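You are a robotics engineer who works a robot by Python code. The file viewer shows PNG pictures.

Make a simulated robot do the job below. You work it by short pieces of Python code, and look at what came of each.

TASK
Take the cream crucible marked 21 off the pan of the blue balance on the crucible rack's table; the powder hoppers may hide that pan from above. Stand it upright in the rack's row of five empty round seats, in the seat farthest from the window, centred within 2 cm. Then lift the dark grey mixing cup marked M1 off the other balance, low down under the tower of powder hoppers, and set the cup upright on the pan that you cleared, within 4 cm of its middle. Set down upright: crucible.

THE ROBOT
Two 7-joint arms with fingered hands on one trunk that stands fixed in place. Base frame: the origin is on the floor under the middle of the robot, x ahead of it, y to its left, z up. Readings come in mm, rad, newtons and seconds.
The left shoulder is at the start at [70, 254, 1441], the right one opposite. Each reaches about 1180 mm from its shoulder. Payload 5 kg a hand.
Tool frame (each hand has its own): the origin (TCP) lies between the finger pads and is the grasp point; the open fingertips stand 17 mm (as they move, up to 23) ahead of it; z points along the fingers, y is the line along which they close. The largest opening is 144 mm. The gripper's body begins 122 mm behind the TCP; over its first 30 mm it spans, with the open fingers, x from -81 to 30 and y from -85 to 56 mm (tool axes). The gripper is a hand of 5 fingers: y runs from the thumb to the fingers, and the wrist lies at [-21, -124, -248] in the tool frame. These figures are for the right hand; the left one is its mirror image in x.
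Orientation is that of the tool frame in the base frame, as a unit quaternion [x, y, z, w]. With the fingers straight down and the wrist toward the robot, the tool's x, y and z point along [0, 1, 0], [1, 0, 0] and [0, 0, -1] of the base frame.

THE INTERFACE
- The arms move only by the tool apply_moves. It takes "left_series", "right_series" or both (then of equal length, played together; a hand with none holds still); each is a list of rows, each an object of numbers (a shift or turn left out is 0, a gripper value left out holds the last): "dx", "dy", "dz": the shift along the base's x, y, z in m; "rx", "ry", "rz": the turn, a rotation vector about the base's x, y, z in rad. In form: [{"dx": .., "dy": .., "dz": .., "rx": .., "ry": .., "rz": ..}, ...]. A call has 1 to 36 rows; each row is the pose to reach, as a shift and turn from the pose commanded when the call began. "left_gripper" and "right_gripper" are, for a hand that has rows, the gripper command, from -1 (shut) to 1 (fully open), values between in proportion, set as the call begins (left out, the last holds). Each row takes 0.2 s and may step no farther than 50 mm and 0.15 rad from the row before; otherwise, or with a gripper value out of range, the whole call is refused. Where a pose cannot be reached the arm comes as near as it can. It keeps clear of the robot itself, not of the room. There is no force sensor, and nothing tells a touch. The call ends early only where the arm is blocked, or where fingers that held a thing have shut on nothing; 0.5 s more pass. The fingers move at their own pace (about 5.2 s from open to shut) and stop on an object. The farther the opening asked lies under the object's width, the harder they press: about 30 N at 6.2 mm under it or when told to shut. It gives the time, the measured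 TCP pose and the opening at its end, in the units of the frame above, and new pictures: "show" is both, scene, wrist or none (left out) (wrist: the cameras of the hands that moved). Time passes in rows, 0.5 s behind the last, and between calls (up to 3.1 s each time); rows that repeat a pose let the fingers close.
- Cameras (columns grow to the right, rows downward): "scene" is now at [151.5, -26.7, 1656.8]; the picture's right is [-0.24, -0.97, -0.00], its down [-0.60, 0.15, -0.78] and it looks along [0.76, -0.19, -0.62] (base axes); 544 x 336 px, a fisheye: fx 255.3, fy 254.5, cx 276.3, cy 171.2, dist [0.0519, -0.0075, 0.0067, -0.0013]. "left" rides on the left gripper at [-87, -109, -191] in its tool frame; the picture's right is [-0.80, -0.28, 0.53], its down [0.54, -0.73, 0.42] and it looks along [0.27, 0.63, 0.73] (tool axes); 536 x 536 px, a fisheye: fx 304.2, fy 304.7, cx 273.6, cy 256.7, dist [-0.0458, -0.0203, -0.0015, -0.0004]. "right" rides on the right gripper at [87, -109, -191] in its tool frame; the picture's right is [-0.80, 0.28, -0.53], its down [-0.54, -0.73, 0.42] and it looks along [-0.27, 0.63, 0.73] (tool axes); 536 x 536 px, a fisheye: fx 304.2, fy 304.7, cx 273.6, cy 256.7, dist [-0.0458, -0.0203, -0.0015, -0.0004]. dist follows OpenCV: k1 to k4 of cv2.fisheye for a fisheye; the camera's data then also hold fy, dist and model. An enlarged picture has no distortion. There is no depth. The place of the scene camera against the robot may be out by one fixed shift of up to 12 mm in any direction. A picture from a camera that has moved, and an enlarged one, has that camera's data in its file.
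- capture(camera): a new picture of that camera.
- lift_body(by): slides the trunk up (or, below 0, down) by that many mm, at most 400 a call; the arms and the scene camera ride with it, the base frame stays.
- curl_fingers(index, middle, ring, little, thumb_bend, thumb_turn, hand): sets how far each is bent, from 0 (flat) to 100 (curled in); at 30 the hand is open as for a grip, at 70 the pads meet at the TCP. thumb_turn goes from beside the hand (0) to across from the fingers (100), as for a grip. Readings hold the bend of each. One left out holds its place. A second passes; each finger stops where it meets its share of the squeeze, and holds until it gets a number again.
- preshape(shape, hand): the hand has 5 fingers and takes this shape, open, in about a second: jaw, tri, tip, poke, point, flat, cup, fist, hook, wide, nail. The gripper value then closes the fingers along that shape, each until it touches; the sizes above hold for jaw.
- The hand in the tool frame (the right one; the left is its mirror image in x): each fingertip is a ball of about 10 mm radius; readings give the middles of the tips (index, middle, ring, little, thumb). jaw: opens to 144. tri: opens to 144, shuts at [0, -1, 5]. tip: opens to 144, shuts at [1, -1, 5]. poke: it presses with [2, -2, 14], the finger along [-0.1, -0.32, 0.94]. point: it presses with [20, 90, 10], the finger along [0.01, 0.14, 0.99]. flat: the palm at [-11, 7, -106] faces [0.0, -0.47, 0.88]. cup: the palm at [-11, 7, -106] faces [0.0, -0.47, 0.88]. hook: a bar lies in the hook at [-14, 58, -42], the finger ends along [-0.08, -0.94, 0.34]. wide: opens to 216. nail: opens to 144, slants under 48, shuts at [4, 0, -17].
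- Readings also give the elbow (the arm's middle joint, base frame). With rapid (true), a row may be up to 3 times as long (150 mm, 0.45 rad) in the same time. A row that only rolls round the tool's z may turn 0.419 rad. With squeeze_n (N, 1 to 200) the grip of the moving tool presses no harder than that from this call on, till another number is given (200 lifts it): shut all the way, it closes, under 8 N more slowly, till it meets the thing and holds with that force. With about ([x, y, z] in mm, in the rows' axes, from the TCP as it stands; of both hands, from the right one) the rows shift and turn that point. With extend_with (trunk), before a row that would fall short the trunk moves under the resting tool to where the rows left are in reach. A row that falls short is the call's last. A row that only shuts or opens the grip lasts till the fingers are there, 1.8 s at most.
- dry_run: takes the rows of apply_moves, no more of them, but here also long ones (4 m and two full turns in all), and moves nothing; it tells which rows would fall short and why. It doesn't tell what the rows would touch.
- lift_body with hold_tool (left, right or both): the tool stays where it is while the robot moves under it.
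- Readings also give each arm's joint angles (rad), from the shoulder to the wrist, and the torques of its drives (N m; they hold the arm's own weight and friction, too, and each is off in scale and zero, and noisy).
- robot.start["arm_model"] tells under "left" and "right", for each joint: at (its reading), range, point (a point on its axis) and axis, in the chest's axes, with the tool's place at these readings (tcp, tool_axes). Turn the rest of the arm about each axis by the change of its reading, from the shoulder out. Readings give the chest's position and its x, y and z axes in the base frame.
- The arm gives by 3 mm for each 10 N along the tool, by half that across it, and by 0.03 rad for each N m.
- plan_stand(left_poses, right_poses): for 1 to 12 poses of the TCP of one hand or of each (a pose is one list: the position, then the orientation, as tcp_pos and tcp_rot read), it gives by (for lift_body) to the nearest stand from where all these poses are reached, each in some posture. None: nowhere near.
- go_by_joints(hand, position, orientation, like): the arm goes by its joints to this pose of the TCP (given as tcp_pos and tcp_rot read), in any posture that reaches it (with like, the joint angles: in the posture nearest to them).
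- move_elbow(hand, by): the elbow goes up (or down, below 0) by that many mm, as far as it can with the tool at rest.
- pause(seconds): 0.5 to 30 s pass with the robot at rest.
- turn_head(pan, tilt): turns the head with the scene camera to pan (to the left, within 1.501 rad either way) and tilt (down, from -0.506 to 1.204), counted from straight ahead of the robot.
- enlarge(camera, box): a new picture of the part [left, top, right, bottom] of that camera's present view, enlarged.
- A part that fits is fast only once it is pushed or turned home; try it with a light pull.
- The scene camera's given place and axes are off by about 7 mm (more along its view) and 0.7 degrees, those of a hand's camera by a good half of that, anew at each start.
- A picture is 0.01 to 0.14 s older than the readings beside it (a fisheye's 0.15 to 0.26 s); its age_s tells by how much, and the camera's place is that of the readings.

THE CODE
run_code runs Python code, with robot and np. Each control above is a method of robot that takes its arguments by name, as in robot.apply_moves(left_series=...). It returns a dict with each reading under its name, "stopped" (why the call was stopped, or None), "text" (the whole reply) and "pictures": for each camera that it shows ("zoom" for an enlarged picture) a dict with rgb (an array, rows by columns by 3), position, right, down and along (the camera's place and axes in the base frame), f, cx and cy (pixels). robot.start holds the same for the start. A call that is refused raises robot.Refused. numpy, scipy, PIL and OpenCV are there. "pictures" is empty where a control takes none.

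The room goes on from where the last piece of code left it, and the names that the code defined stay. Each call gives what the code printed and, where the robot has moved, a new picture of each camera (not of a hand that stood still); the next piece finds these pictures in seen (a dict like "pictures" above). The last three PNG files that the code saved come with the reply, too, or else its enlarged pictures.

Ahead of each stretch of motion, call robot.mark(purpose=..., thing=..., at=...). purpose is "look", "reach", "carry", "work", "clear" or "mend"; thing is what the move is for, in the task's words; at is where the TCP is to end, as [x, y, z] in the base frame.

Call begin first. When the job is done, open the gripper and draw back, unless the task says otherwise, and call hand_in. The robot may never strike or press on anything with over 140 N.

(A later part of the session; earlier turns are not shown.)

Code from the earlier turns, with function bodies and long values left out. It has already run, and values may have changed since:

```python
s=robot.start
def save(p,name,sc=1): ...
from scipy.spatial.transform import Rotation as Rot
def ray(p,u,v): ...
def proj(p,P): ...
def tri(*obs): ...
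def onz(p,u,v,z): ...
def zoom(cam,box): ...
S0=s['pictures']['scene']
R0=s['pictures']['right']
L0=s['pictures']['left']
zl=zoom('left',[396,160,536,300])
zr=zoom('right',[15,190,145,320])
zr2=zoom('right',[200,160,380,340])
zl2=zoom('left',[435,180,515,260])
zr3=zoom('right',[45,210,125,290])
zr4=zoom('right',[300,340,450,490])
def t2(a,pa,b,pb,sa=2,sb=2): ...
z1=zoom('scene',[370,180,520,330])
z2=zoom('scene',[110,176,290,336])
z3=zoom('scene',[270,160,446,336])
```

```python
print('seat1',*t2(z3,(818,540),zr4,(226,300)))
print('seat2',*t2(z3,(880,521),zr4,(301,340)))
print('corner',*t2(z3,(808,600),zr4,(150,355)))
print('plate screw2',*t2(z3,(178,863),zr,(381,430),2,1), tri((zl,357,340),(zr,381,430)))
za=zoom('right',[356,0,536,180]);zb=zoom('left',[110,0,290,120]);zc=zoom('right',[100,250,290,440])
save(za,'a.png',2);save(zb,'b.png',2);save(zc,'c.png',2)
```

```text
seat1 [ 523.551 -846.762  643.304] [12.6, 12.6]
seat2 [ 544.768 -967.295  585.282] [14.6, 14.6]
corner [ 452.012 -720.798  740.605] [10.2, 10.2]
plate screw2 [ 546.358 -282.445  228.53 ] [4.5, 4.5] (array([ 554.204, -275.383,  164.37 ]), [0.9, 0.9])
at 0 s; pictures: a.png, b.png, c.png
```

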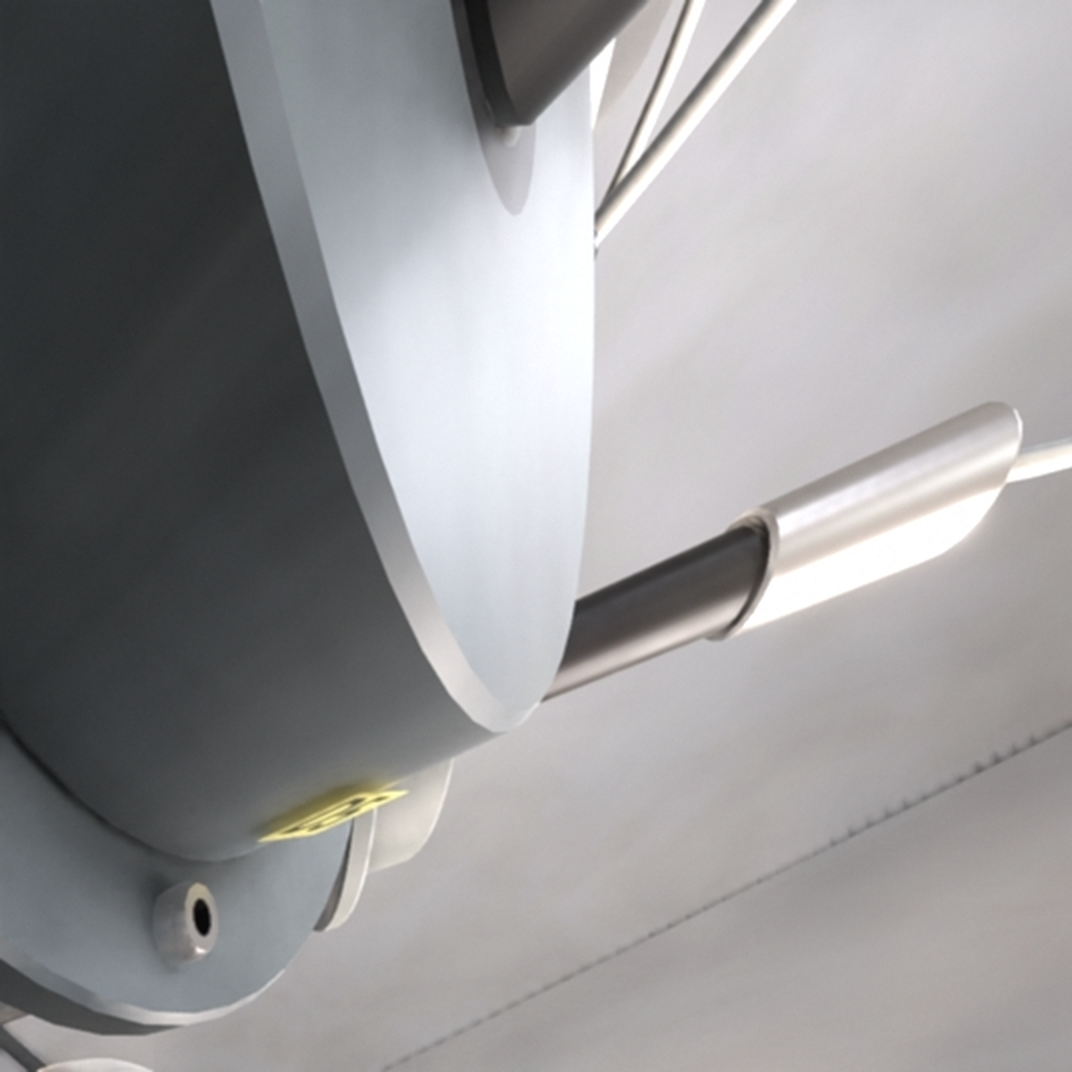

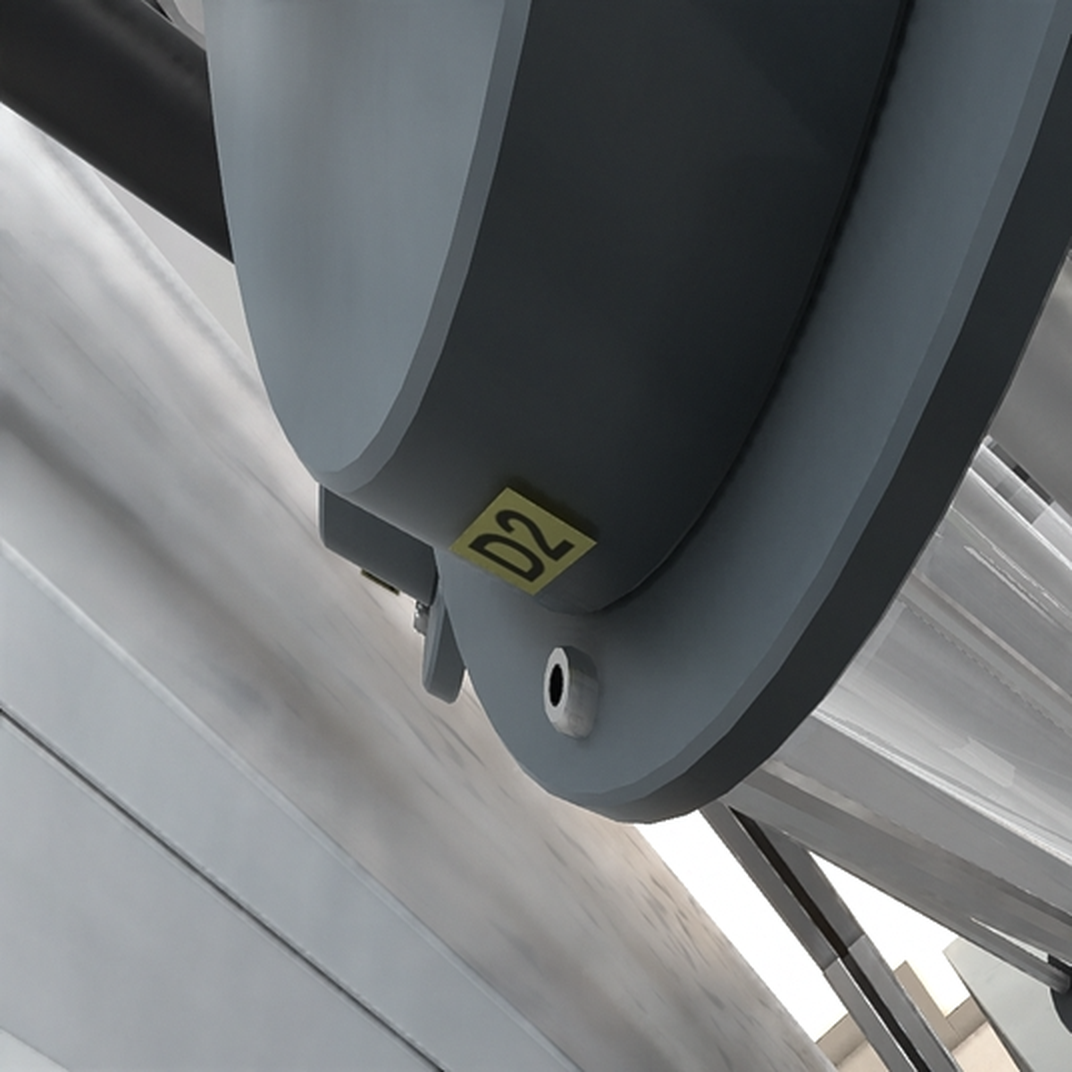

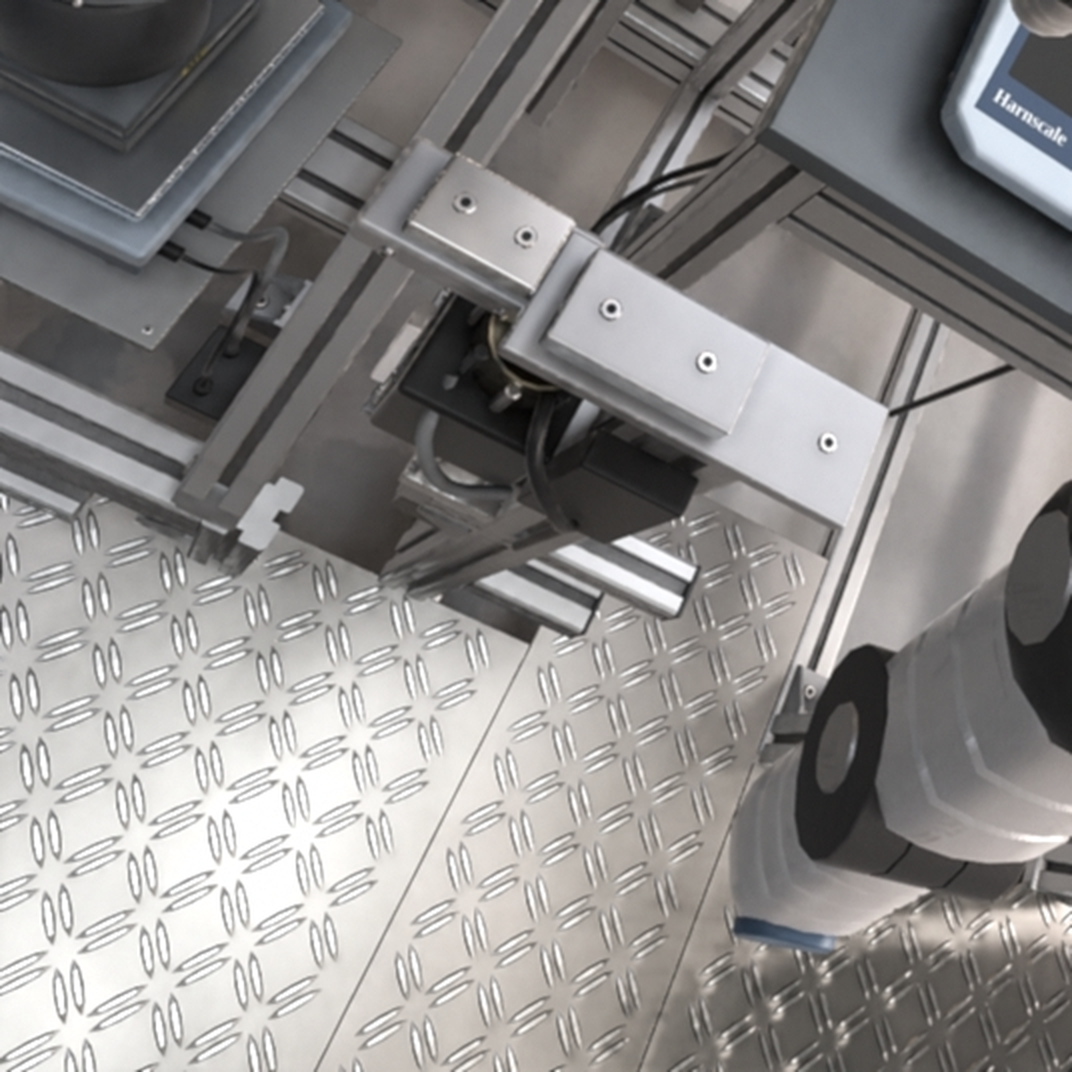

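```python
print('screw D4',*t2(z3,(454,750),za,(202,917)))
print('motor end D5',*t2(z3,(733,255),za,(1000,470)))
print('motor mid D5',*t2(z3,(665,287),za,(735,578)))
print('bracket screw',*t2(z3,(607,766),zc,(810,691)))
# thumb tip of right hand as seen by scene
def pose(r,h='right'):
    return np.array(r[h+'_tcp_pos'],float),Rot.from_quat(r[h+'_tcp_rot']).as_matrix()
p,Rm=pose(s)
for i,t in enumerate(s['right_fingertips']): print(i,proj(z3,p+Rm@t)*2, proj(R0,p+Rm@t)*2)
print('cam',proj(z3,R0['position'])*2, proj(z2,L0['position'])*2)
p,Rm=pose(s,'left')
for i,t in enumerate(s['left_fingertips']): print(i,proj(z2,p+Rm@t)*2, proj(L0,p+Rm@t)*2)
print('plate screw',proj(z3,[554.2,-275.4,164.4])*2,'pan NR',proj(z3,[591,-241.3,250.5])*2)
for z in (1150,1200,1250):
    print(z)
    for pic,uv in ((z2,(280,108)),(z2,(262,540)),(z2,(715,888)),(z3,(535,615)),(z3,(733,255))):
        P=onz(pic,uv[0]/2,uv[1]/2,z); d=P[:2]-[680,-151]; print(P,np.hypot(*d).round(),np.degrees(np.arctan2(d[1],d[0])).round(1))
```

```text
screw D4 [ 300.933 -313.546 1112.017] [60.2, 60.2]
motor end D5 [ 485.821 -481.115 1178.169] [13.9, 13.9]
motor mid D5 [ 485.782 -461.495 1157.244] [3.1, 3.1]
bracket screw [ 518.068 -767.696  243.076] [2.9, 2.9]
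0 [513.257 436.63 ] [574.223 488.37 ]
1 [544.739 429.183] [615.504 518.232]
2 [573.806 415.998] [658.557 535.997]
3 [614.679 391.899] [726.038 544.631]
4 [676.721 660.439] [470.343 843.75 ]
cam [686.862 566.232] [ 388.119 1022.705]
0 [408.151 742.124] [522.227 489.646]
1 [363.14  752.638] [483.609 518.102]
2 [315.081 754.69 ] [438.287 534.899]
3 [255.039 754.93 ] [374.243 543.748]
4 [ 333.563 1123.026] [627.344 842.475]
plate screw [167.001 882.683] pan NR [130.481 823.534]
1150
[ 805.045  295.208 1150.   ] 463.0 74.3
[ 494.903  236.044 1150.   ] 429.0 115.6
[ 312.843   45.396 1150.   ] 416.0 151.9
[ 343.895 -298.021 1150.   ] 367.0 -156.4
[ 500.972 -524.139 1150.   ] 414.0 -115.6
1200
[ 740.567  263.449 1200.   ] 419.0 81.7
[ 461.023  210.122 1200.   ] 422.0 121.2
[ 296.925   38.283 1200.   ] 427.0 153.7
[ 324.913 -271.253 1200.   ] 375.0 -161.3
[ 466.494 -475.062 1200.   ] 388.0 -123.4
1250
[ 676.089  231.69  1250.   ] 383.0 90.6
[ 427.144  184.2   1250.   ] 420.0 127.0
[ 281.007   31.17  1250.   ] 439.0 155.5
[ 305.932 -244.485 1250.   ] 386.0 -166.0
[ 432.015 -425.986 1250.   ] 370.0 -132.0
at 0 s; pictures: none, as the robot has not moved
```

```python
print('screw D4',*t2(z3,(447,510),za,(202,917)))
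robot.mark(purpose="look",thing="crucible rack and its table",at=s['right_tcp_pos'])
r=robot.turn_head(pan=-1.15,tilt=0.85)
S1=r['pictures']['scene']; print(r['text']); print({a:(b if a!='rgb' else b.shape) for a,b in S1.items()})
save(S1,'a.png',2.5)
```

```text
screw D4 [ 416.163 -368.53  1095.434] [51.4, 51.4]
time_s: 1.6
left_tcp_pos: [418.3, 252.8, 925.5]
left_tcp_rot: [0.707, 0.707, 0.0, -0.001]
left_gripper_width: 143.9
left_shape: jaw
left_bend: [30.0, 30.0, 30.0, 30.0, 30.0, 97.0]
left_fingertips: [[-8.5, 80.5, 4.3], [16.2, 81.8, 6.2], [39.6, 84.1, -0.4], [60.4, 79.9, -25.2], [0.0, -83.3, 2.7]]
left_joint angles: [-0.452, 0.391, -0.11, 2.512, 0.077, -1.377, 0.384]
left_joint torques: [4.25, 7.8, 4.65, 24.92, -0.87, 1.86, 0.17]
left_elbow: [-88.9, 426.8, 1032.2]
right_tcp_pos: [467.6, -486.7, 926.6]
right_tcp_rot: [0.707, 0.707, 0.0, -0.002]
right_gripper_width: 143.6
right_shape: jaw
right_bend: [30.0, 30.0, 30.0, 30.0, 30.0, 97.0]
right_fingertips: [[9.1, 81.4, 5.2], [-16.6, 81.8, 5.9], [-39.2, 83.2, -0.1], [-61.4, 79.7, -25.6], [0.5, -83.4, 3.0]]
right_joint angles: [-0.674, 0.958, 0.297, 2.239, 0.635, -0.937, 0.483]
right_joint torques: [6.42, 18.96, 13.73, 12.17, -1.02, 1.87, 0.11]
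right_elbow: [-65.9, -643.5, 1216.7]
trunk travel left (down, up): [-539.0, 401.0]
chest position: [1.5, -2.4, 1440.6]
chest axes: [[1.0, 0.0, -0.0015], [0.0, 1.0, 0.0013], [0.0015, -0.0013, 1.0]]
head pan, tilt: [-1.15, 0.848]
{'position': array([  89.9,  -85.6, 1639.4]), 'right': array([-0.913, -0.409,  0.001]), 'down': array([-0.308,  0.686, -0.659]), 'along': array([ 0.269, -0.602, -0.752]), 'f': 255.3, 'cx': 276.3, 'cy': 171.2, 'fy': 254.5, 'dist': array([ 0.052, -0.007,  0.007, -0.001]), 'model': 'fisheye', 'age_s': 0.184, 'rgb': (336, 544, 3)}
at 2 s; pictures: scene, a.png
```

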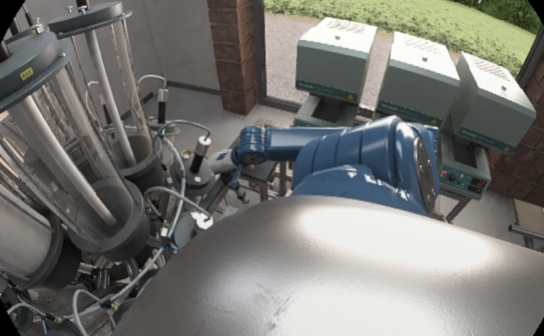

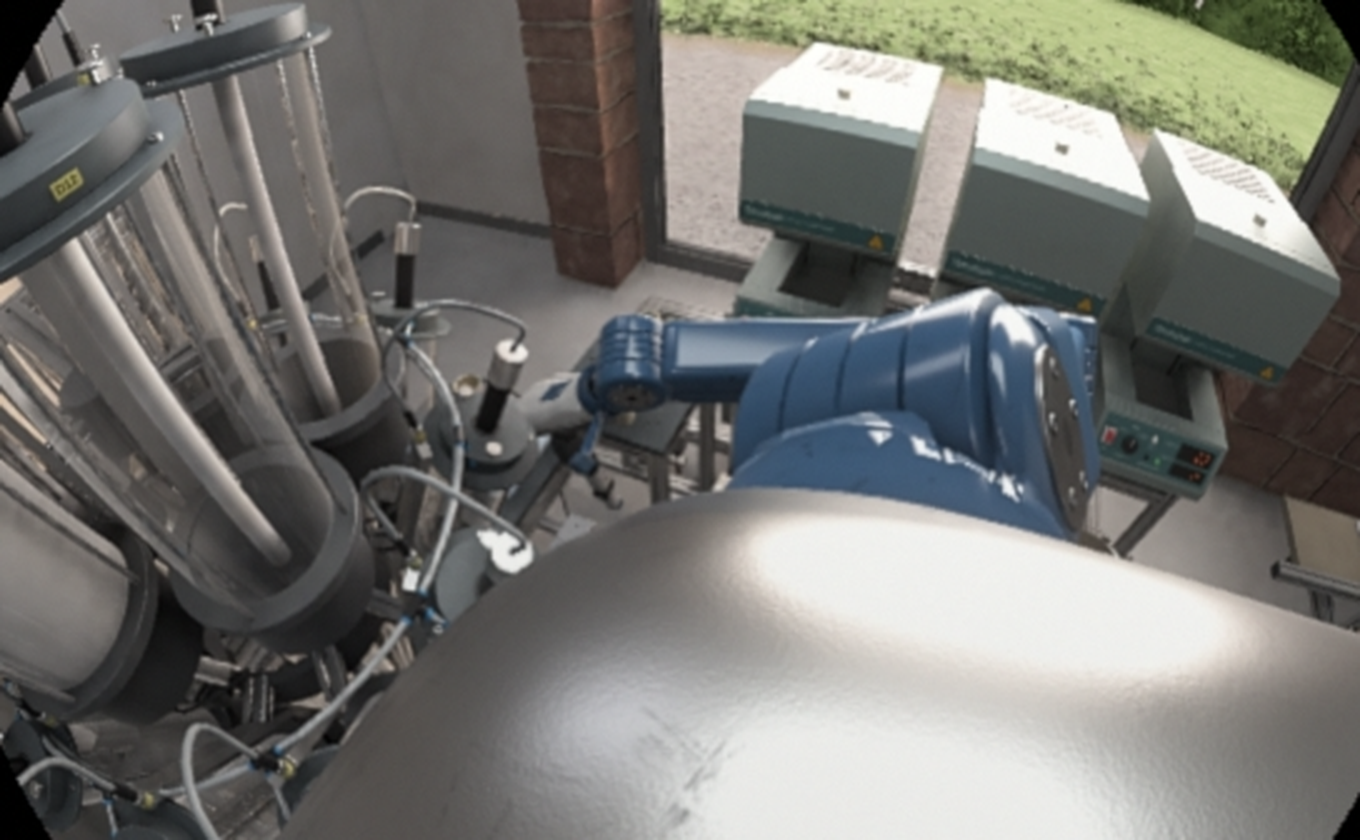

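```python
z4=zoom('scene',[150,100,300,250]); z5=zoom('scene',[260,0,420,160])
save(z4,'a.png',2);save(z5,'b.png',2)
zd=zoom('right',[60,420,300,536]);save(zd,'c.png',2)
```

```text
at 2 s; pictures: a.png, b.png, c.png
```

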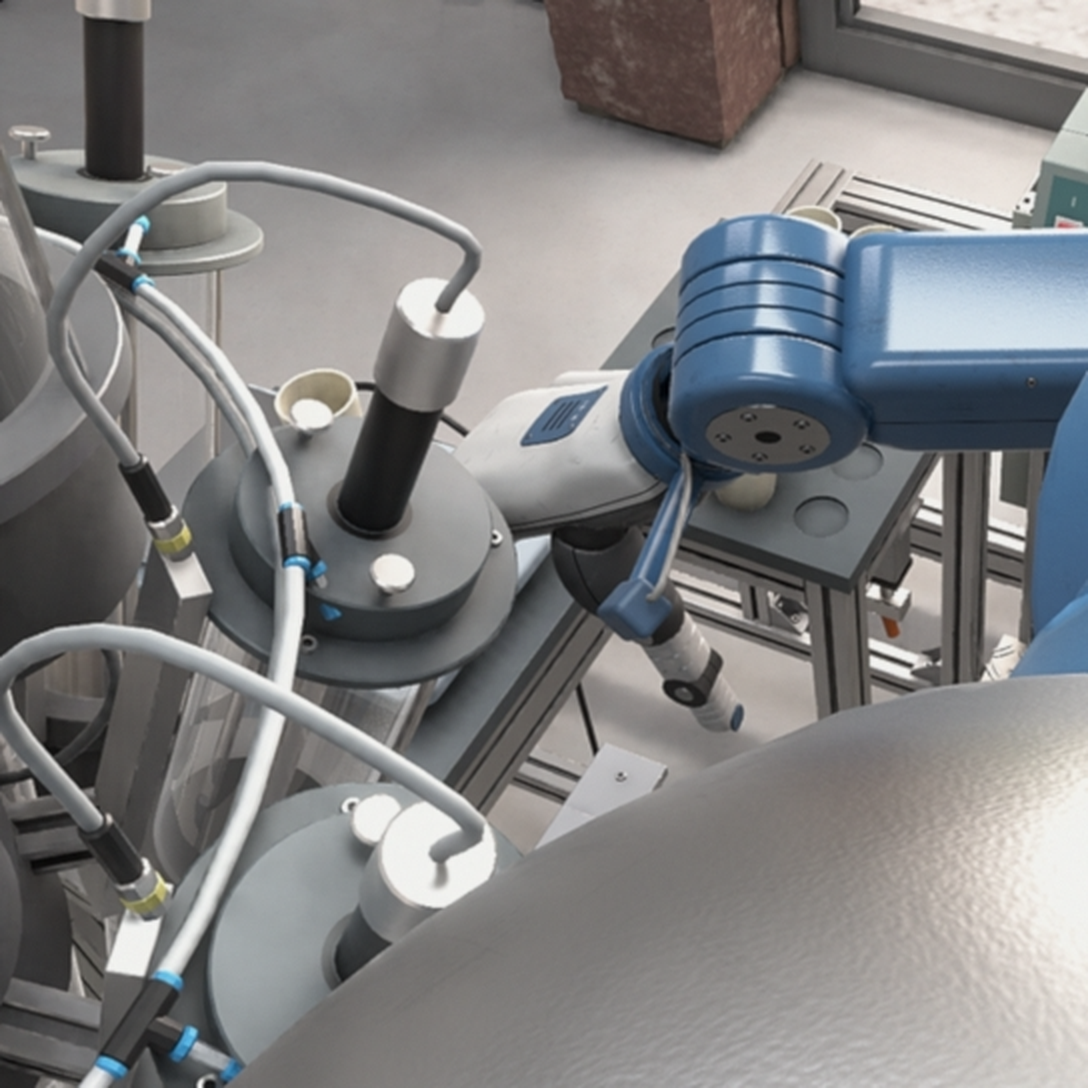

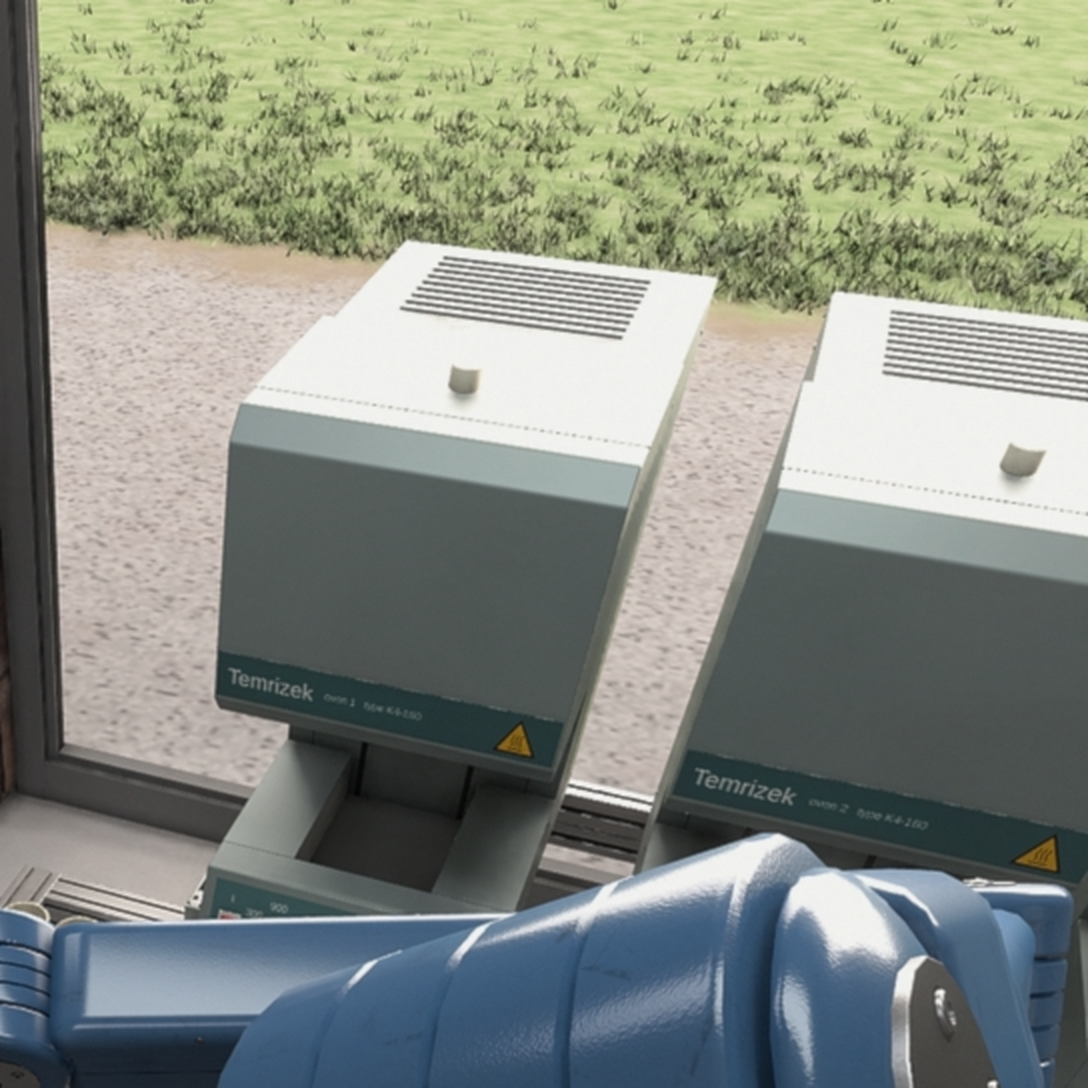

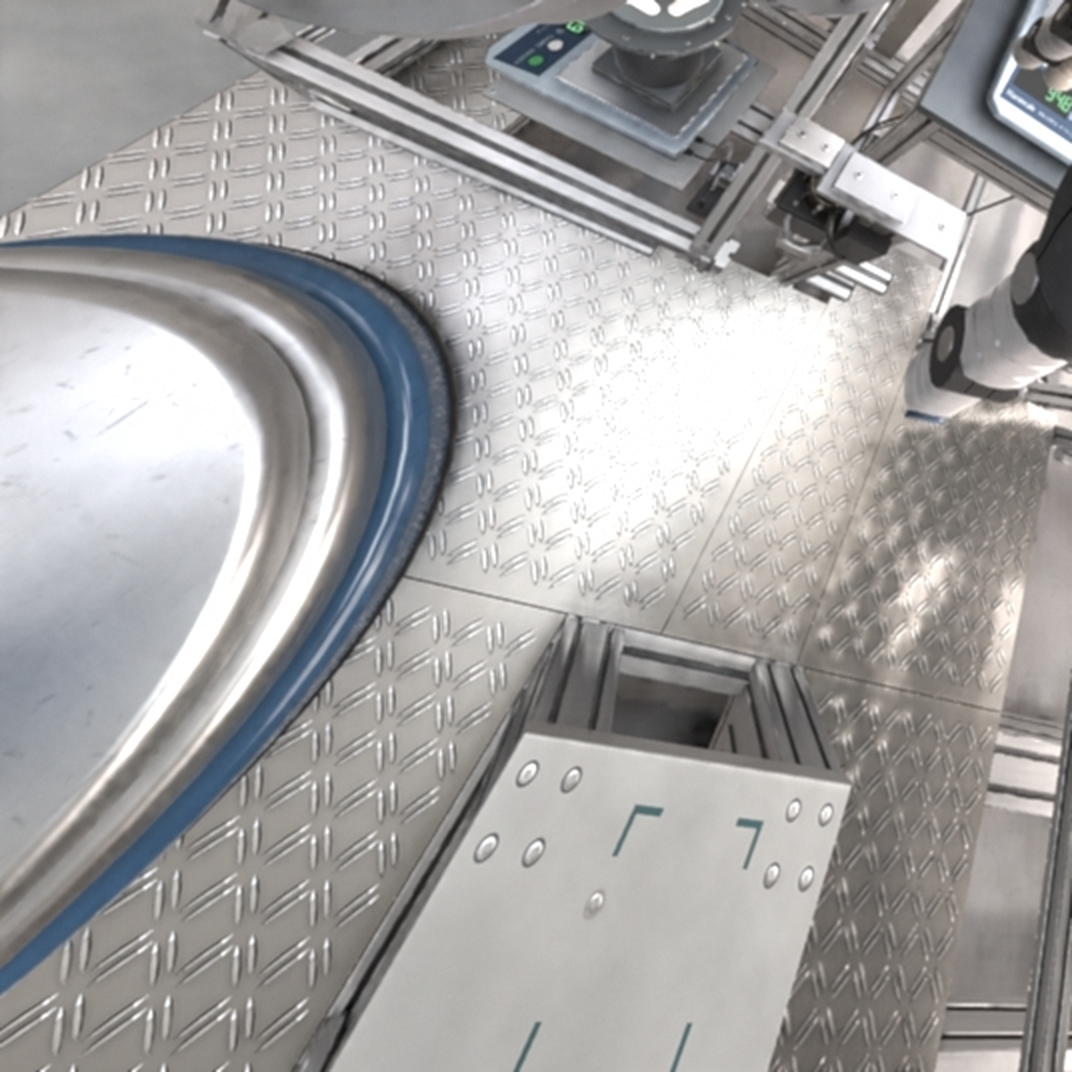

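```python
from scipy.optimize import least_squares
for z in (S0,S1,z1,z2,z3,z4,z5): z['cam']='scene'
for z in (R0,zr,zr2,zr3,zr4,za,zc,zd): z['cam']='right'
for z in (L0,zl,zl2,zb): z['cam']='left'
OBS={}
def add(name,*obs):
    for o in obs:
        p,u,v=o[:3]; sc=o[3] if len(o)>3 else 2
        OBS.setdefault(name,[]).append((p,(u+.5)/sc-.5,(v+.5)/sc-.5,o[4] if len(o)>4 else 1))
add('panNL',(zl2,311,978),(zr3,98,657)); add('panNR',(zl2,815,712),(zr3,688,957),(z3,140,807))
add('bbNL',(zl2,330,879),(zr3,274,633)); add('bbNR',(zl2,661,698),(zr3,664,838))
add('fs1',(zl2,648,432),(zr3,444,459)); add('fs2',(zl2,734,260),(zr3,747,484))
add('green',(zl,138,394,1),(zr,187,265,1)); add('ps1',(zl,144,446,1),(zr,129,308,1)); add('ps2',(zl2,954,839),(zr,381,430,1),(z3,178,863),(zc,148,329))
add('cruc',(z3,505,212,2,3),(z4,316,399,2,2))
add('m5',(z3,731,255),(z4,441,309)); add('m4',(z3,533,615),(z4,438,856))
add('k5a',(z3,569,251),(z4,311,414)); add('k5b',(z3,561,384),(z4,392,571)); add('k4',(z3,467,536),(z4,378,820))
add('s4',(z3,447,510),(z4,349,805))
add('seat1',(z3,818,540),(z4,822,516),(z1,260,431)); add('seat2',(z4,857,460),(zr4,301,340))
add('rackc',(z3,808,600),(z4,851,580),(z1,253,479))
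add('pillar',(z3,881,210),(z4,722,147),(z1,310,172))
add('wincorner',(z1,470,150),(z5,62,743))
add('furnc',(z1,722,220),(z5,217,697))
add('furnI',(z1,610,380),(z5,233,898),(zr4,767,702),(z4,1073,202))
add('armscrew',(z4,621,776),(zc,828,442))
add('rcam',(z3,712,530,2,4),(z4,636,605,2,4))
CAL={c:np.zeros(9) for c in('scene','left','right')}
def corr(p,cal=None):
    c=(cal or CAL)[p['cam']]
    M=np.array([p['right'],p['down'],p['along']]).T
    M2=M@Rot.from_rotvec(c[:3]).as_matrix()
    q=dict(p); q['position']=np.array(p['position'])+M@c[3:6]+c[6:9]
    q['right'],q['down'],q['along']=M2.T
    return q
FIXZ={'pillar':0}
def ba(verbose=True):
    global CAL,PTS
    names=[n for n in OBS if len(OBS[n])>1]
    X0=np.array([tri(*[(corr(o[0]),o[1],o[2]) for o in OBS[n]])[0] for n in names])
    pre=[]
    for i,n in enumerate(names):
        for p,u,v,w in OBS[n]:
            o,d=ray(p,u,v); M=np.array([p['right'],p['down'],p['along']]).T
            pre.append((i,['scene','left','right'].index(p['cam']),o,M,np.linalg.solve(M,d),w))
    I=np.array([a[0] for a in pre]);C=np.array([a[1] for a in pre]);O=np.array([a[2] for a in pre]);MM=np.array([a[3] for a in pre]);D=np.array([a[4] for a in pre]);W=np.array([a[5] for a in pre])
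    sig=np.array([[.008]*3+[4,4,7]+[6]*3,[.005]*3+[2.5,2.5,4]+[.5]*3,[.005]*3+[2.5,2.5,4]+[.5]*3])
    def f(x,raw=False):
        c=x[:27].reshape(3,9)*sig; X=x[27:].reshape(-1,3)
        Rr=Rot.from_rotvec(c[:,:3]).as_matrix()
        o=O+np.einsum('nij,nj->ni',MM,c[C,3:6])+c[C,6:9]
        d=np.einsum('nij,njk,nk->ni',MM,Rr[C],D); d/=np.linalg.norm(d,axis=1)[:,None]
        v=X[I]-o; L=np.linalg.norm(v,axis=1)[:,None]
        e=(v/L-d)
        if raw: return np.linalg.norm(e*L,axis=1)
        e=e/(np.hypot(0.0015,0.5/L)*W[:,None])
        ex=[(X[names.index(n),2]-z)/3 for n,z in FIXZ.items() if n in names]
        return np.r_[e.ravel(),x[:27],ex]
    res=least_squares(f,np.r_[np.zeros(27),X0.ravel()],loss='soft_l1',f_scale=2)
    c=res.x[:27].reshape(3,9)*sig; CAL=dict(zip(['scene','left','right'],c))
    PTS=dict(zip(names,res.x[27:].reshape(-1,3)))
    sd=np.sqrt(np.diag(np.linalg.pinv(res.jac.T@res.jac)))[27:].reshape(-1,3)
    e=f(res.x,True)
    print(c)
    for i,n in enumerate(names):
        if verbose is True or (verbose and n in verbose): print(n,PTS[n].round(1),'sd',sd[i].round(1),'res',e[I==i].round(1))
ba()
```

```text
[[-0.007  0.005  0.016 -5.953 -1.162 -0.689 -4.528 -1.428 -0.541]
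 [ 0.001  0.001 -0.001  0.478  0.165 -0.269 -0.013 -0.013 -0.01 ]
 [-0.    -0.001 -0.002  0.066 -1.282  0.556  0.042  0.023  0.016]]
panNL [590.2 -63.2 253.9] sd [ 5.2  3.6 12. ] res [0. 0.]
panNR [ 590.1 -241.2  253.5] sd [ 5.1  3.9 11.8] res [0.4 0.6 0.9]
bbNL [618.2 -91.5 258.1] sd [ 5.4  3.6 11.9] res [0.2 0.2]
bbNR [ 618.6 -212.8  257.2] sd [ 5.4  3.9 11.8] res [0.1 0.1]
fs1 [ 605.7 -167.   482. ] sd [4.5 3.3 7.9] res [0.3 0.3]
fs2 [ 638.4 -217.9  481.2] sd [4.8 3.4 8. ] res [0.3 0.2]
green [604.8 -17.8 229.1] sd [ 5.5  3.7 12.7] res [0.3 0.4]
ps1 [554.5  11.4 166. ] sd [ 5.2  3.8 14. ] res [0.5 0.5]
ps2 [ 554.4 -275.7  166.3] sd [ 5.   4.2 13.4] res [0.5 0.5 1.1 0.4]
cruc [ 887.9 -737.6  721.5] sd [73.1 63.1 86.8] res [2.7 1.2]
m5 [ 424.  -423.1 1241.7] sd [13.2 15.5 17. ] res [0.3 0.3]
m4 [ 298.  -236.7 1247.9] sd [ 8.8  9.  15.7] res [0.4 0.3]
k5a [ 505.  -419.1 1159.5] sd [15.5 14.7 19.3] res [0.2 0.2]
k5b [ 435.3 -370.4 1148.5] sd [12.9 12.8 19.2] res [0. 0.]
k4 [ 365.9 -271.2 1167.2] sd [10.6  9.6 18. ] res [0.3 0.3]
s4 [ 387.9 -278.5 1149.9] sd [11.2  9.7 18.6] res [0.4 0.4]
seat1 [ 535.1 -891.   579.9] sd [17.8 34.9 44.3] res [0.4 0.1 0.3]
seat2 [ 535.5 -962.5  577.2] sd [ 9.1 22.1 22.8] res [0.5 0.2]
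rackc [ 502.6 -873.6  532.1] sd [16.9 35.2 47.6] res [1.3 1.3 1. ]
pillar [ 1267.5 -1977.2    -0.1] sd [11.4 13.9  3. ] res [2.9 4.  3.4]
wincorner [ 1225.6 -2417.9     6.9] sd [100.6 214.1 146.6] res [2.5 2.4]
furnc [  494.8 -1293.2   892.8] sd [20.9 64.3 40.6] res [2.2 2.1]
furnI [  440.3 -1226.6   695. ] sd [ 5.8 19.5 12.6] res [1.2 0.7 0.1 1. ]
armscrew [ 520.3 -558.4  673.2] sd [10.2 10.8 26.7] res [1.2 0.3]
rcam [ 363.2 -418.3 1108. ] sd [21.8 31.5 46.4] res [0.7 0.7]
at 2 s; pictures: none, as the robot has not moved
```

```python
def OZ(p,u,v,z,sc=2): return onz(corr(p),(u+.5)/sc-.5,(v+.5)/sc-.5,z).round(1)
for z in (530,580):
    print('table',z,[OZ(zr2,*uv,z,1) for uv in ((56,355),(207,79),(300,515))])
for z in (600,640,680):
    print('bal',z,[OZ(zr2,*uv,z,1) for uv in ((364,375),(394,395),(184,350),(300,100),(318,109),(430,357))])
for z in (640,673):
    print('arm',z,[OZ(zc,*uv,z) for uv in ((358,222),(418,140),(843,526),(888,408))])
print('seats',[OZ(zr4,*uv,578) for uv in ((301,340),(376,379),(445,416),(510,451))])
for z in (640,660): print('rims',[OZ(zr4,*uv,z) for uv in ((449,265),(517,304),(581,342),(571,237),(513,197),(435,214),(463,316))])
for z in (0,200,400,600): print('stand',z,[OZ(zd,*uv,z) for uv in ((525,733),(850,786),(568,615),(800,665))])
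for z in (1245,):
    for pic,uv in ((z2,(280,108)),(z2,(262,540)),(z2,(715,888)),(z3,(535,615)),(z3,(733,255))):
        P=OZ(pic,*uv,z); d=P[:2]-[680,-151]; print(P,np.hypot(*d).round(),np.degrees(np.arctan2(d[1],d[0])).round(1))
ze=zoom('left',[290,0,536,246]);ze['cam']='left';save(ze,'a.png',2)
zf=zoom('right',[0,20,260,280]);zf['cam']='right';save(zf,'b.png',2)
zg=zoom('left',[340,220,536,416]);zg['cam']='left';save(zg,'c.png',2)
```

```text
table 530 [array([ 707.5, -503.5,  530. ]), array([1108.8, -509.5,  530. ]), array([ 699.3, -763.5,  530. ])]
table 580 [array([ 678. , -494.5,  580. ]), array([1045.2, -500. ,  580. ]), array([ 670.5, -732.4,  580. ])]
bal 600 [array([ 817.3, -749.8,  600. ]), array([ 817.9, -786.7,  600. ]), array([ 731. , -579.5,  600. ]), array([1087.1, -595.5,  600. ]), array([1094.4, -618.6,  600. ]), array([ 886. , -820.6,  600. ])]
bal 640 [array([ 782. , -722.6,  640. ]), array([ 782.6, -756.7,  640. ]), array([ 702.4, -565.5,  640. ]), array([1031. , -580.2,  640. ]), array([1037.7, -601.5,  640. ]), array([ 845.4, -788. ,  640. ])]
bal 680 [array([ 746.7, -695.5,  680. ]), array([ 747.3, -726.6,  680. ]), array([ 673.8, -551.5,  680. ]), array([ 974.9, -565. ,  680. ]), array([ 981. , -584.5,  680. ]), array([ 804.8, -755.3,  680. ])]
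arm 640 [array([ 520.4, -369.3,  640. ]), array([ 558.5, -368.9,  640. ]), array([ 505. , -589.9,  640. ]), array([ 557.3, -590.5,  640. ])]
arm 673 [array([ 509.4, -371.3,  673. ]), array([ 544.8, -371. ,  673. ]), array([ 495. , -576.7,  673. ]), array([ 543.7, -577.2,  673. ])]
seats [array([ 535.1, -961.5,  578. ]), array([  535.6, -1032.6,   578. ]), array([  535.5, -1101.8,   578. ]), array([  535.3, -1170.5,   578. ])]
rims [array([  603.8, -1025.5,   640. ]), array([  604.7, -1095.2,   640. ]), array([  604.7, -1164.5,   640. ]), array([  674.6, -1162.5,   640. ]), array([  676.9, -1096.2,   640. ]), array([  631.2, -1011.5,   640. ]), array([  577.5, -1038.9,   640. ])]
rims [array([ 593.6, -999.2,  660. ]), array([  594.5, -1066. ,   660. ]), array([  594.5, -1132.4,   660. ]), array([  661.5, -1130.5,   660. ]), array([  663.7, -1067. ,   660. ]), array([ 619.9, -985.8,  660. ]), array([  568.4, -1012.1,   660. ])]
stand 0 [array([ -56.4, -529.3,    0. ]), array([ -58.4, -996.5,    0. ]), array([  41.6, -499.8,    0. ]), array([  43.5, -850.1,    0. ])]
stand 200 [array([  18.3, -505.8,  200. ]), array([  16.8, -889.5,  200. ]), array([  98.9, -481.6,  200. ]), array([ 100.4, -769.2,  200. ])]
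stand 400 [array([  93.1, -482.3,  400. ]), array([  91.9, -782.4,  400. ]), array([ 156.1, -463.4,  400. ]), array([ 157.3, -688.3,  400. ])]
stand 600 [array([ 167.9, -458.9,  600. ]), array([ 167. , -675.3,  600. ]), array([ 213.3, -445.2,  600. ]), array([ 214.2, -607.5,  600. ])]
[ 683.4  237.2 1245. ] 388.0 89.5
[ 430.3  192.8 1245. ] 425.0 126.0
[ 279.    39.1 1245. ] 444.0 154.6
[ 299.2 -239.2 1245. ] 391.0 -167.0
[ 421.8 -421.2 1245. ] 374.0 -133.7
at 2 s; pictures: a.png, b.png, c.png
```

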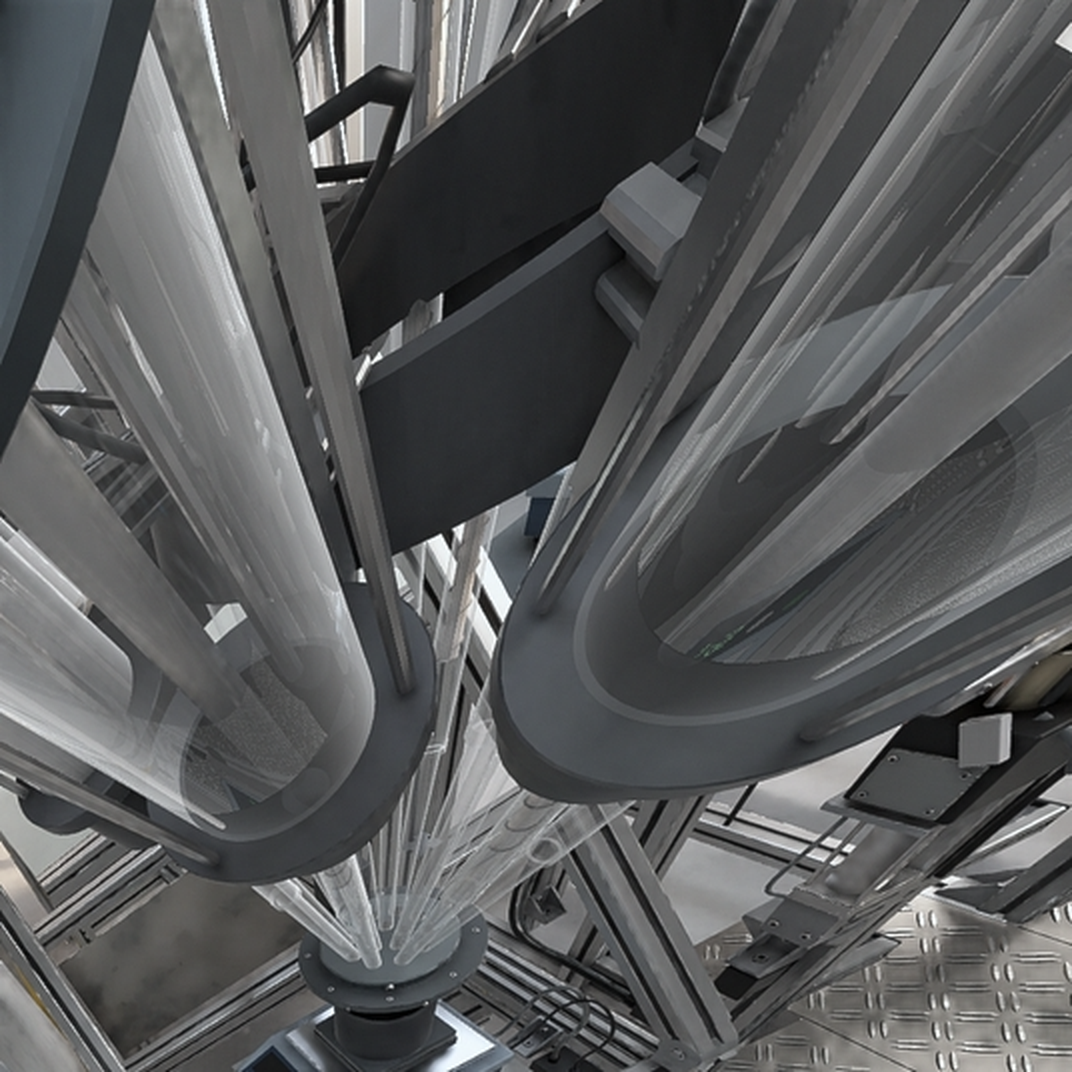

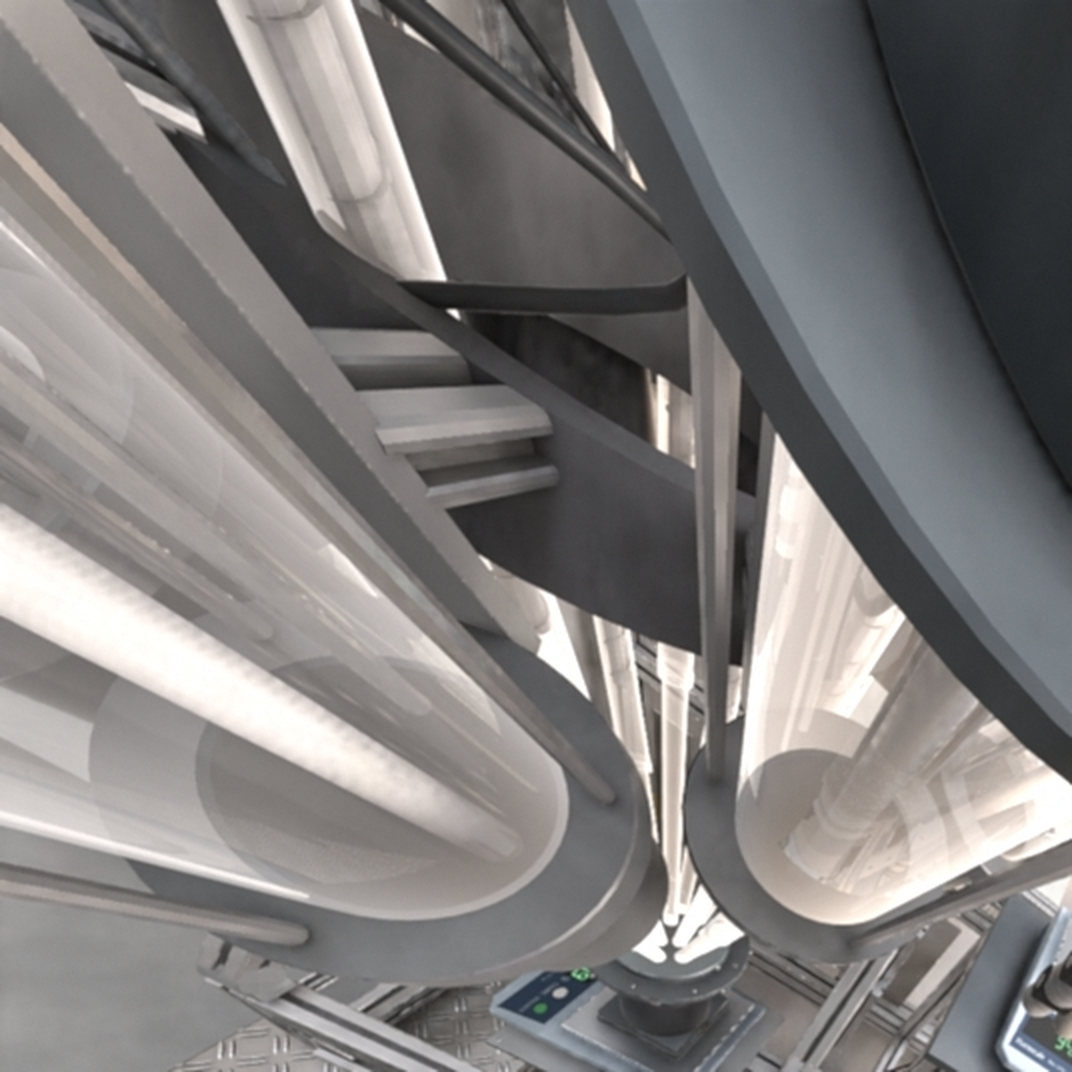

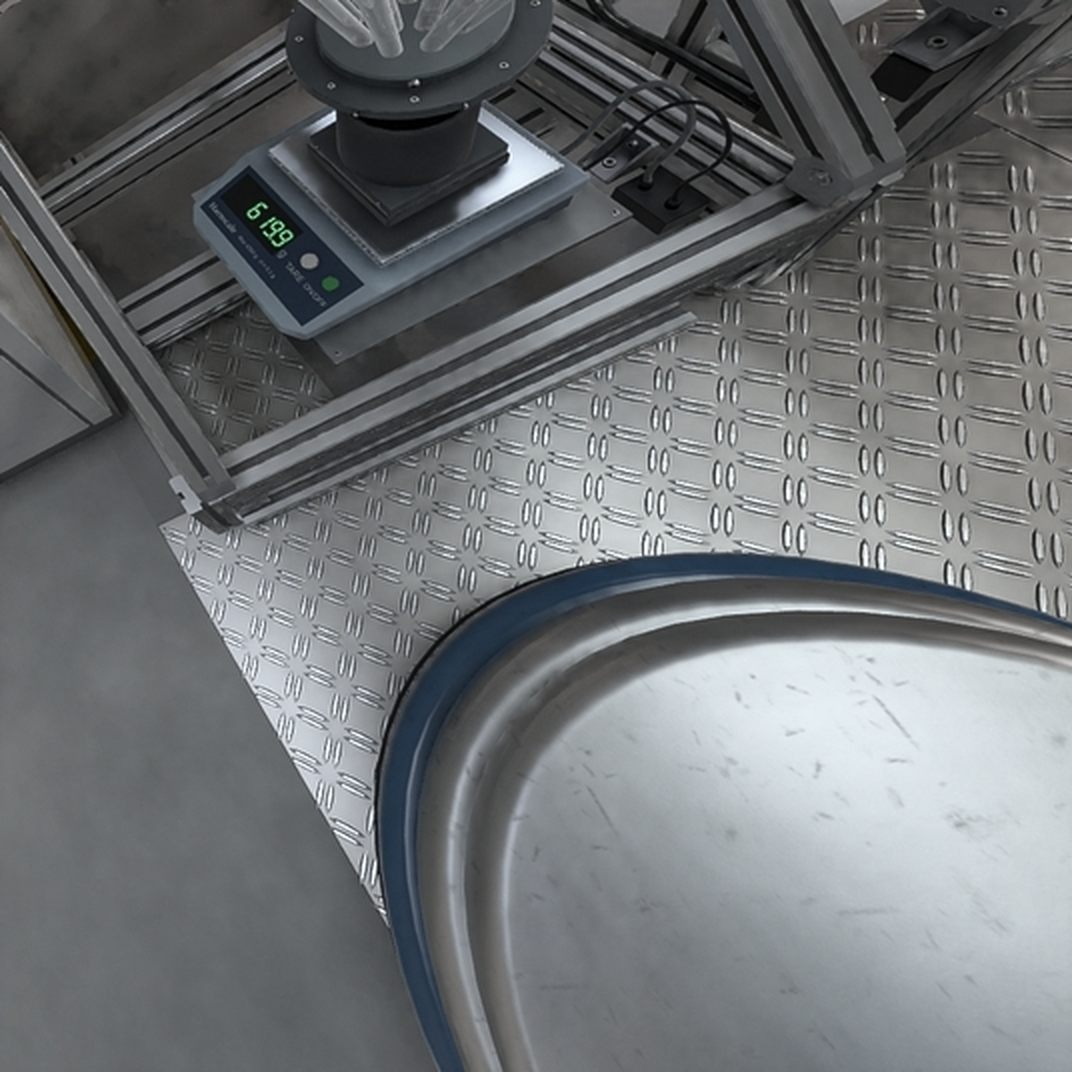

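```python
for pic,uv in ((z3,(400,1085)),(z3,(600,1020)),(z3,(850,992)),(z4,(230,1085)),(z4,(500,875)),(z4,(800,722))):
    print([OZ(pic,*uv,z) for z in (1550,1500,1440,1350)])
for uv in ((285,835),(400,680),(500,590)):
    print('S1',[OZ(S1,*uv,z,2.5) for z in (1550,1500,1440,1350)])
add('lid5',(z3,575,330,2,3),(z4,372,505,2,3)); add('cab5',(z3,790,228,2,3),(z4,473,250,2,3)); add('cab4',(z3,583,625,2,3),(z4,474,830,2,3))
add('con5',(z3,445,268,2,2),(z4,174,540,2,2));add('con4',(z3,312,464,2,2),(z4,147,895,2,2))
add('s5',(z4,497,537),(za,202,917))
ba(['lid5','cab5','cab4','con5','con4','s5','m5','m4','cruc','seat1','armscrew'])
AM=s['arm_model']
def fk(q,h='right',chest=(1.5,-2.4,1440.6)):
    m=AM[h]; Rc=np.eye(3); t=np.array(chest,float); P=[];A=[]
    for i in range(7):
        a=np.array(m['axis'][i]);a=a/np.linalg.norm(a); p=np.array(m['point'][i])
        P.append(Rc@p+t);A.append(Rc@a)
        Ri=Rot.from_rotvec(a*(q[i]-m['at'][i])).as_matrix()
        t=t+Rc@(p-Ri@p); Rc=Rc@Ri
    return Rc@np.array(m['tcp'])+t, Rc@np.array(m['tool_axes']).T, np.array(P),np.array(A)
p_,R_,P_,A_=fk(r['right_joint angles']); print(p_,R_,P_)
p_,R_,P_,A_=fk([0,0,0,.035,0,0,0]); print(p_,R_,P_,A_)
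d=robot.dry_run(right_series=[{'dx':.1,'dy':-.2,'dz':-.05}]); print(d)
```

```text
[array([ 161.2,  -51. , 1550. ]), array([ 167.1,  -64.3, 1500. ]), array([ 174.2,  -80.2, 1440. ]), array([ 184.7, -104.2, 1350. ])]
[array([ 160.8,  -66.6, 1550. ]), array([ 166.4,  -87.2, 1500. ]), array([ 173.2, -111.8, 1440. ]), array([ 183.4, -148.8, 1350. ])]
[array([ 157.5,  -85.1, 1550. ]), array([ 161.7, -114.3, 1500. ]), array([ 166.6, -149.2, 1440. ]), array([ 174.1, -201.7, 1350. ])]
[array([ 141. , -103.3, 1550. ]), array([ 168.7, -113.4, 1500. ]), array([ 202. , -125.6, 1440. ]), array([ 252. , -143.8, 1350. ])]
[array([ 134.3, -120.1, 1550. ]), array([ 158.4, -139.7, 1500. ]), array([ 187.2, -163.1, 1440. ]), array([ 230.5, -198.2, 1350. ])]
[array([ 122.5, -137.1, 1550. ]), array([ 140., -166., 1500.]), array([ 161. , -200.7, 1440. ]), array([ 192.5, -252.8, 1350. ])]
S1 [array([ 145.3,  -63.2, 1550. ]), array([ 175.4,  -51.1, 1500. ]), array([ 211.6,  -36.6, 1440. ]), array([ 265.8,  -14.8, 1350. ])]
S1 [array([ 143. ,  -92.8, 1550. ]), array([ 171.8,  -97.2, 1500. ]), array([ 206.4, -102.4, 1440. ]), array([ 258.3, -110.3, 1350. ])]
S1 [array([ 136.8, -113.2, 1550. ]), array([ 162.3, -128.9, 1500. ]), array([ 192.8, -147.7, 1440. ]), array([ 238.6, -175.9, 1350. ])]
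[[-0.007  0.005  0.016 -6.216 -1.173 -0.593 -4.556 -1.481 -0.638]
 [ 0.001  0.    -0.001  0.463  0.168 -0.247 -0.013 -0.012 -0.01 ]
 [-0.    -0.001 -0.002  0.079 -1.284  0.524  0.042  0.022  0.017]]
cruc [ 888.3 -737.9  720.9] sd [73.2 63.  86.8] res [2.8 1.2]
m5 [ 424.1 -423.1 1241.5] sd [12.8 14.  16.8] res [0.2 0.2]
m4 [ 298.2 -236.7 1247.6] sd [ 8.6  7.8 15.6] res [0.3 0.3]
seat1 [ 535.1 -890.9  579.9] sd [17.8 34.8 44.3] res [0.4 0.2 0.3]
armscrew [ 520.3 -558.3  673.3] sd [ 8.5  9.5 21.7] res [1.2 0.3]
lid5 [ 460.3 -393.9 1152. ] sd [23.  22.4 33. ] res [0.9 0.9]
cab5 [ 416.3 -438.5 1261.1] sd [19.9 24.6 25.8] res [1.9 1.8]
cab4 [ 282.4 -238.1 1270.3] sd [10.7 11.  21.4] res [0.8 0.7]
con5 [ 505.5 -340.5 1167.7] sd [19.4 14.3 24.1] res [0.5 0.5]
con4 [ 413.3 -218.8 1172.5] sd [14.4  8.5 22.2] res [0.2 0.2]
s5 [ 434.8 -427.1 1106.6] sd [4.8 3.2 3.3] res [0. 0.]
[ 467.651 -486.659  929.491] [[-0.001  1.     0.002]
 [ 1.     0.001 -0.001]
 [-0.001  0.002 -1.   ]] [[  69.2   -172.3   1441.3  ]
 [  69.2   -254.3   1441.4  ]
 [  18.962 -369.256 1378.372]
 [ -66.84  -643.359 1217.035]
 [  70.868 -617.907 1189.932]
 [ 342.897 -507.782 1177.495]
 [ 376.09  -507.839 1133.59 ]]
[  45.696 -234.604  265.82 ] [[-0.     0.82  -0.572]
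 [ 1.    -0.001 -0.001]
 [-0.001 -0.572 -0.82 ]] [[  69.2   -172.3   1441.3  ]
 [  69.199 -254.3   1441.4  ]
 [  69.474 -254.52  1301.004]
 [ 105.142 -254.99   973.511]
 [  75.014 -255.222  834.09 ]
 [  85.752 -255.532  540.549]
 [  87.741 -255.629  485.544]] [[ 0.    -1.     0.001]
 [-1.     0.    -0.002]
 [ 0.002 -0.001 -1.   ]
 [ 0.    -1.     0.001]
 [ 0.037 -0.001 -0.999]
 [ 0.    -1.     0.001]
 [ 0.037 -0.001 -0.999]]
{'stopped': None, 'text': 'every row is in reach\nright fingertips at the last pose, as now bent (base frame): [[649.0, -677.0, 873.0], [650.0, -702.0, 872.0], [651.0, -725.0, 878.0], [648.0, -747.0, 904.0], [485.0, -686.0, 875.0]]', 'every row is in reach': '', 'right fingertips at the last pose, as now bent (base frame)': [[649.0, -677.0, 873.0], [650.0, -702.0, 872.0], [651.0, -725.0, 878.0], [648.0, -747.0, 904.0], [485.0, -686.0, 875.0]], 'pictures': {}}
at 2 s; pictures: scene
```

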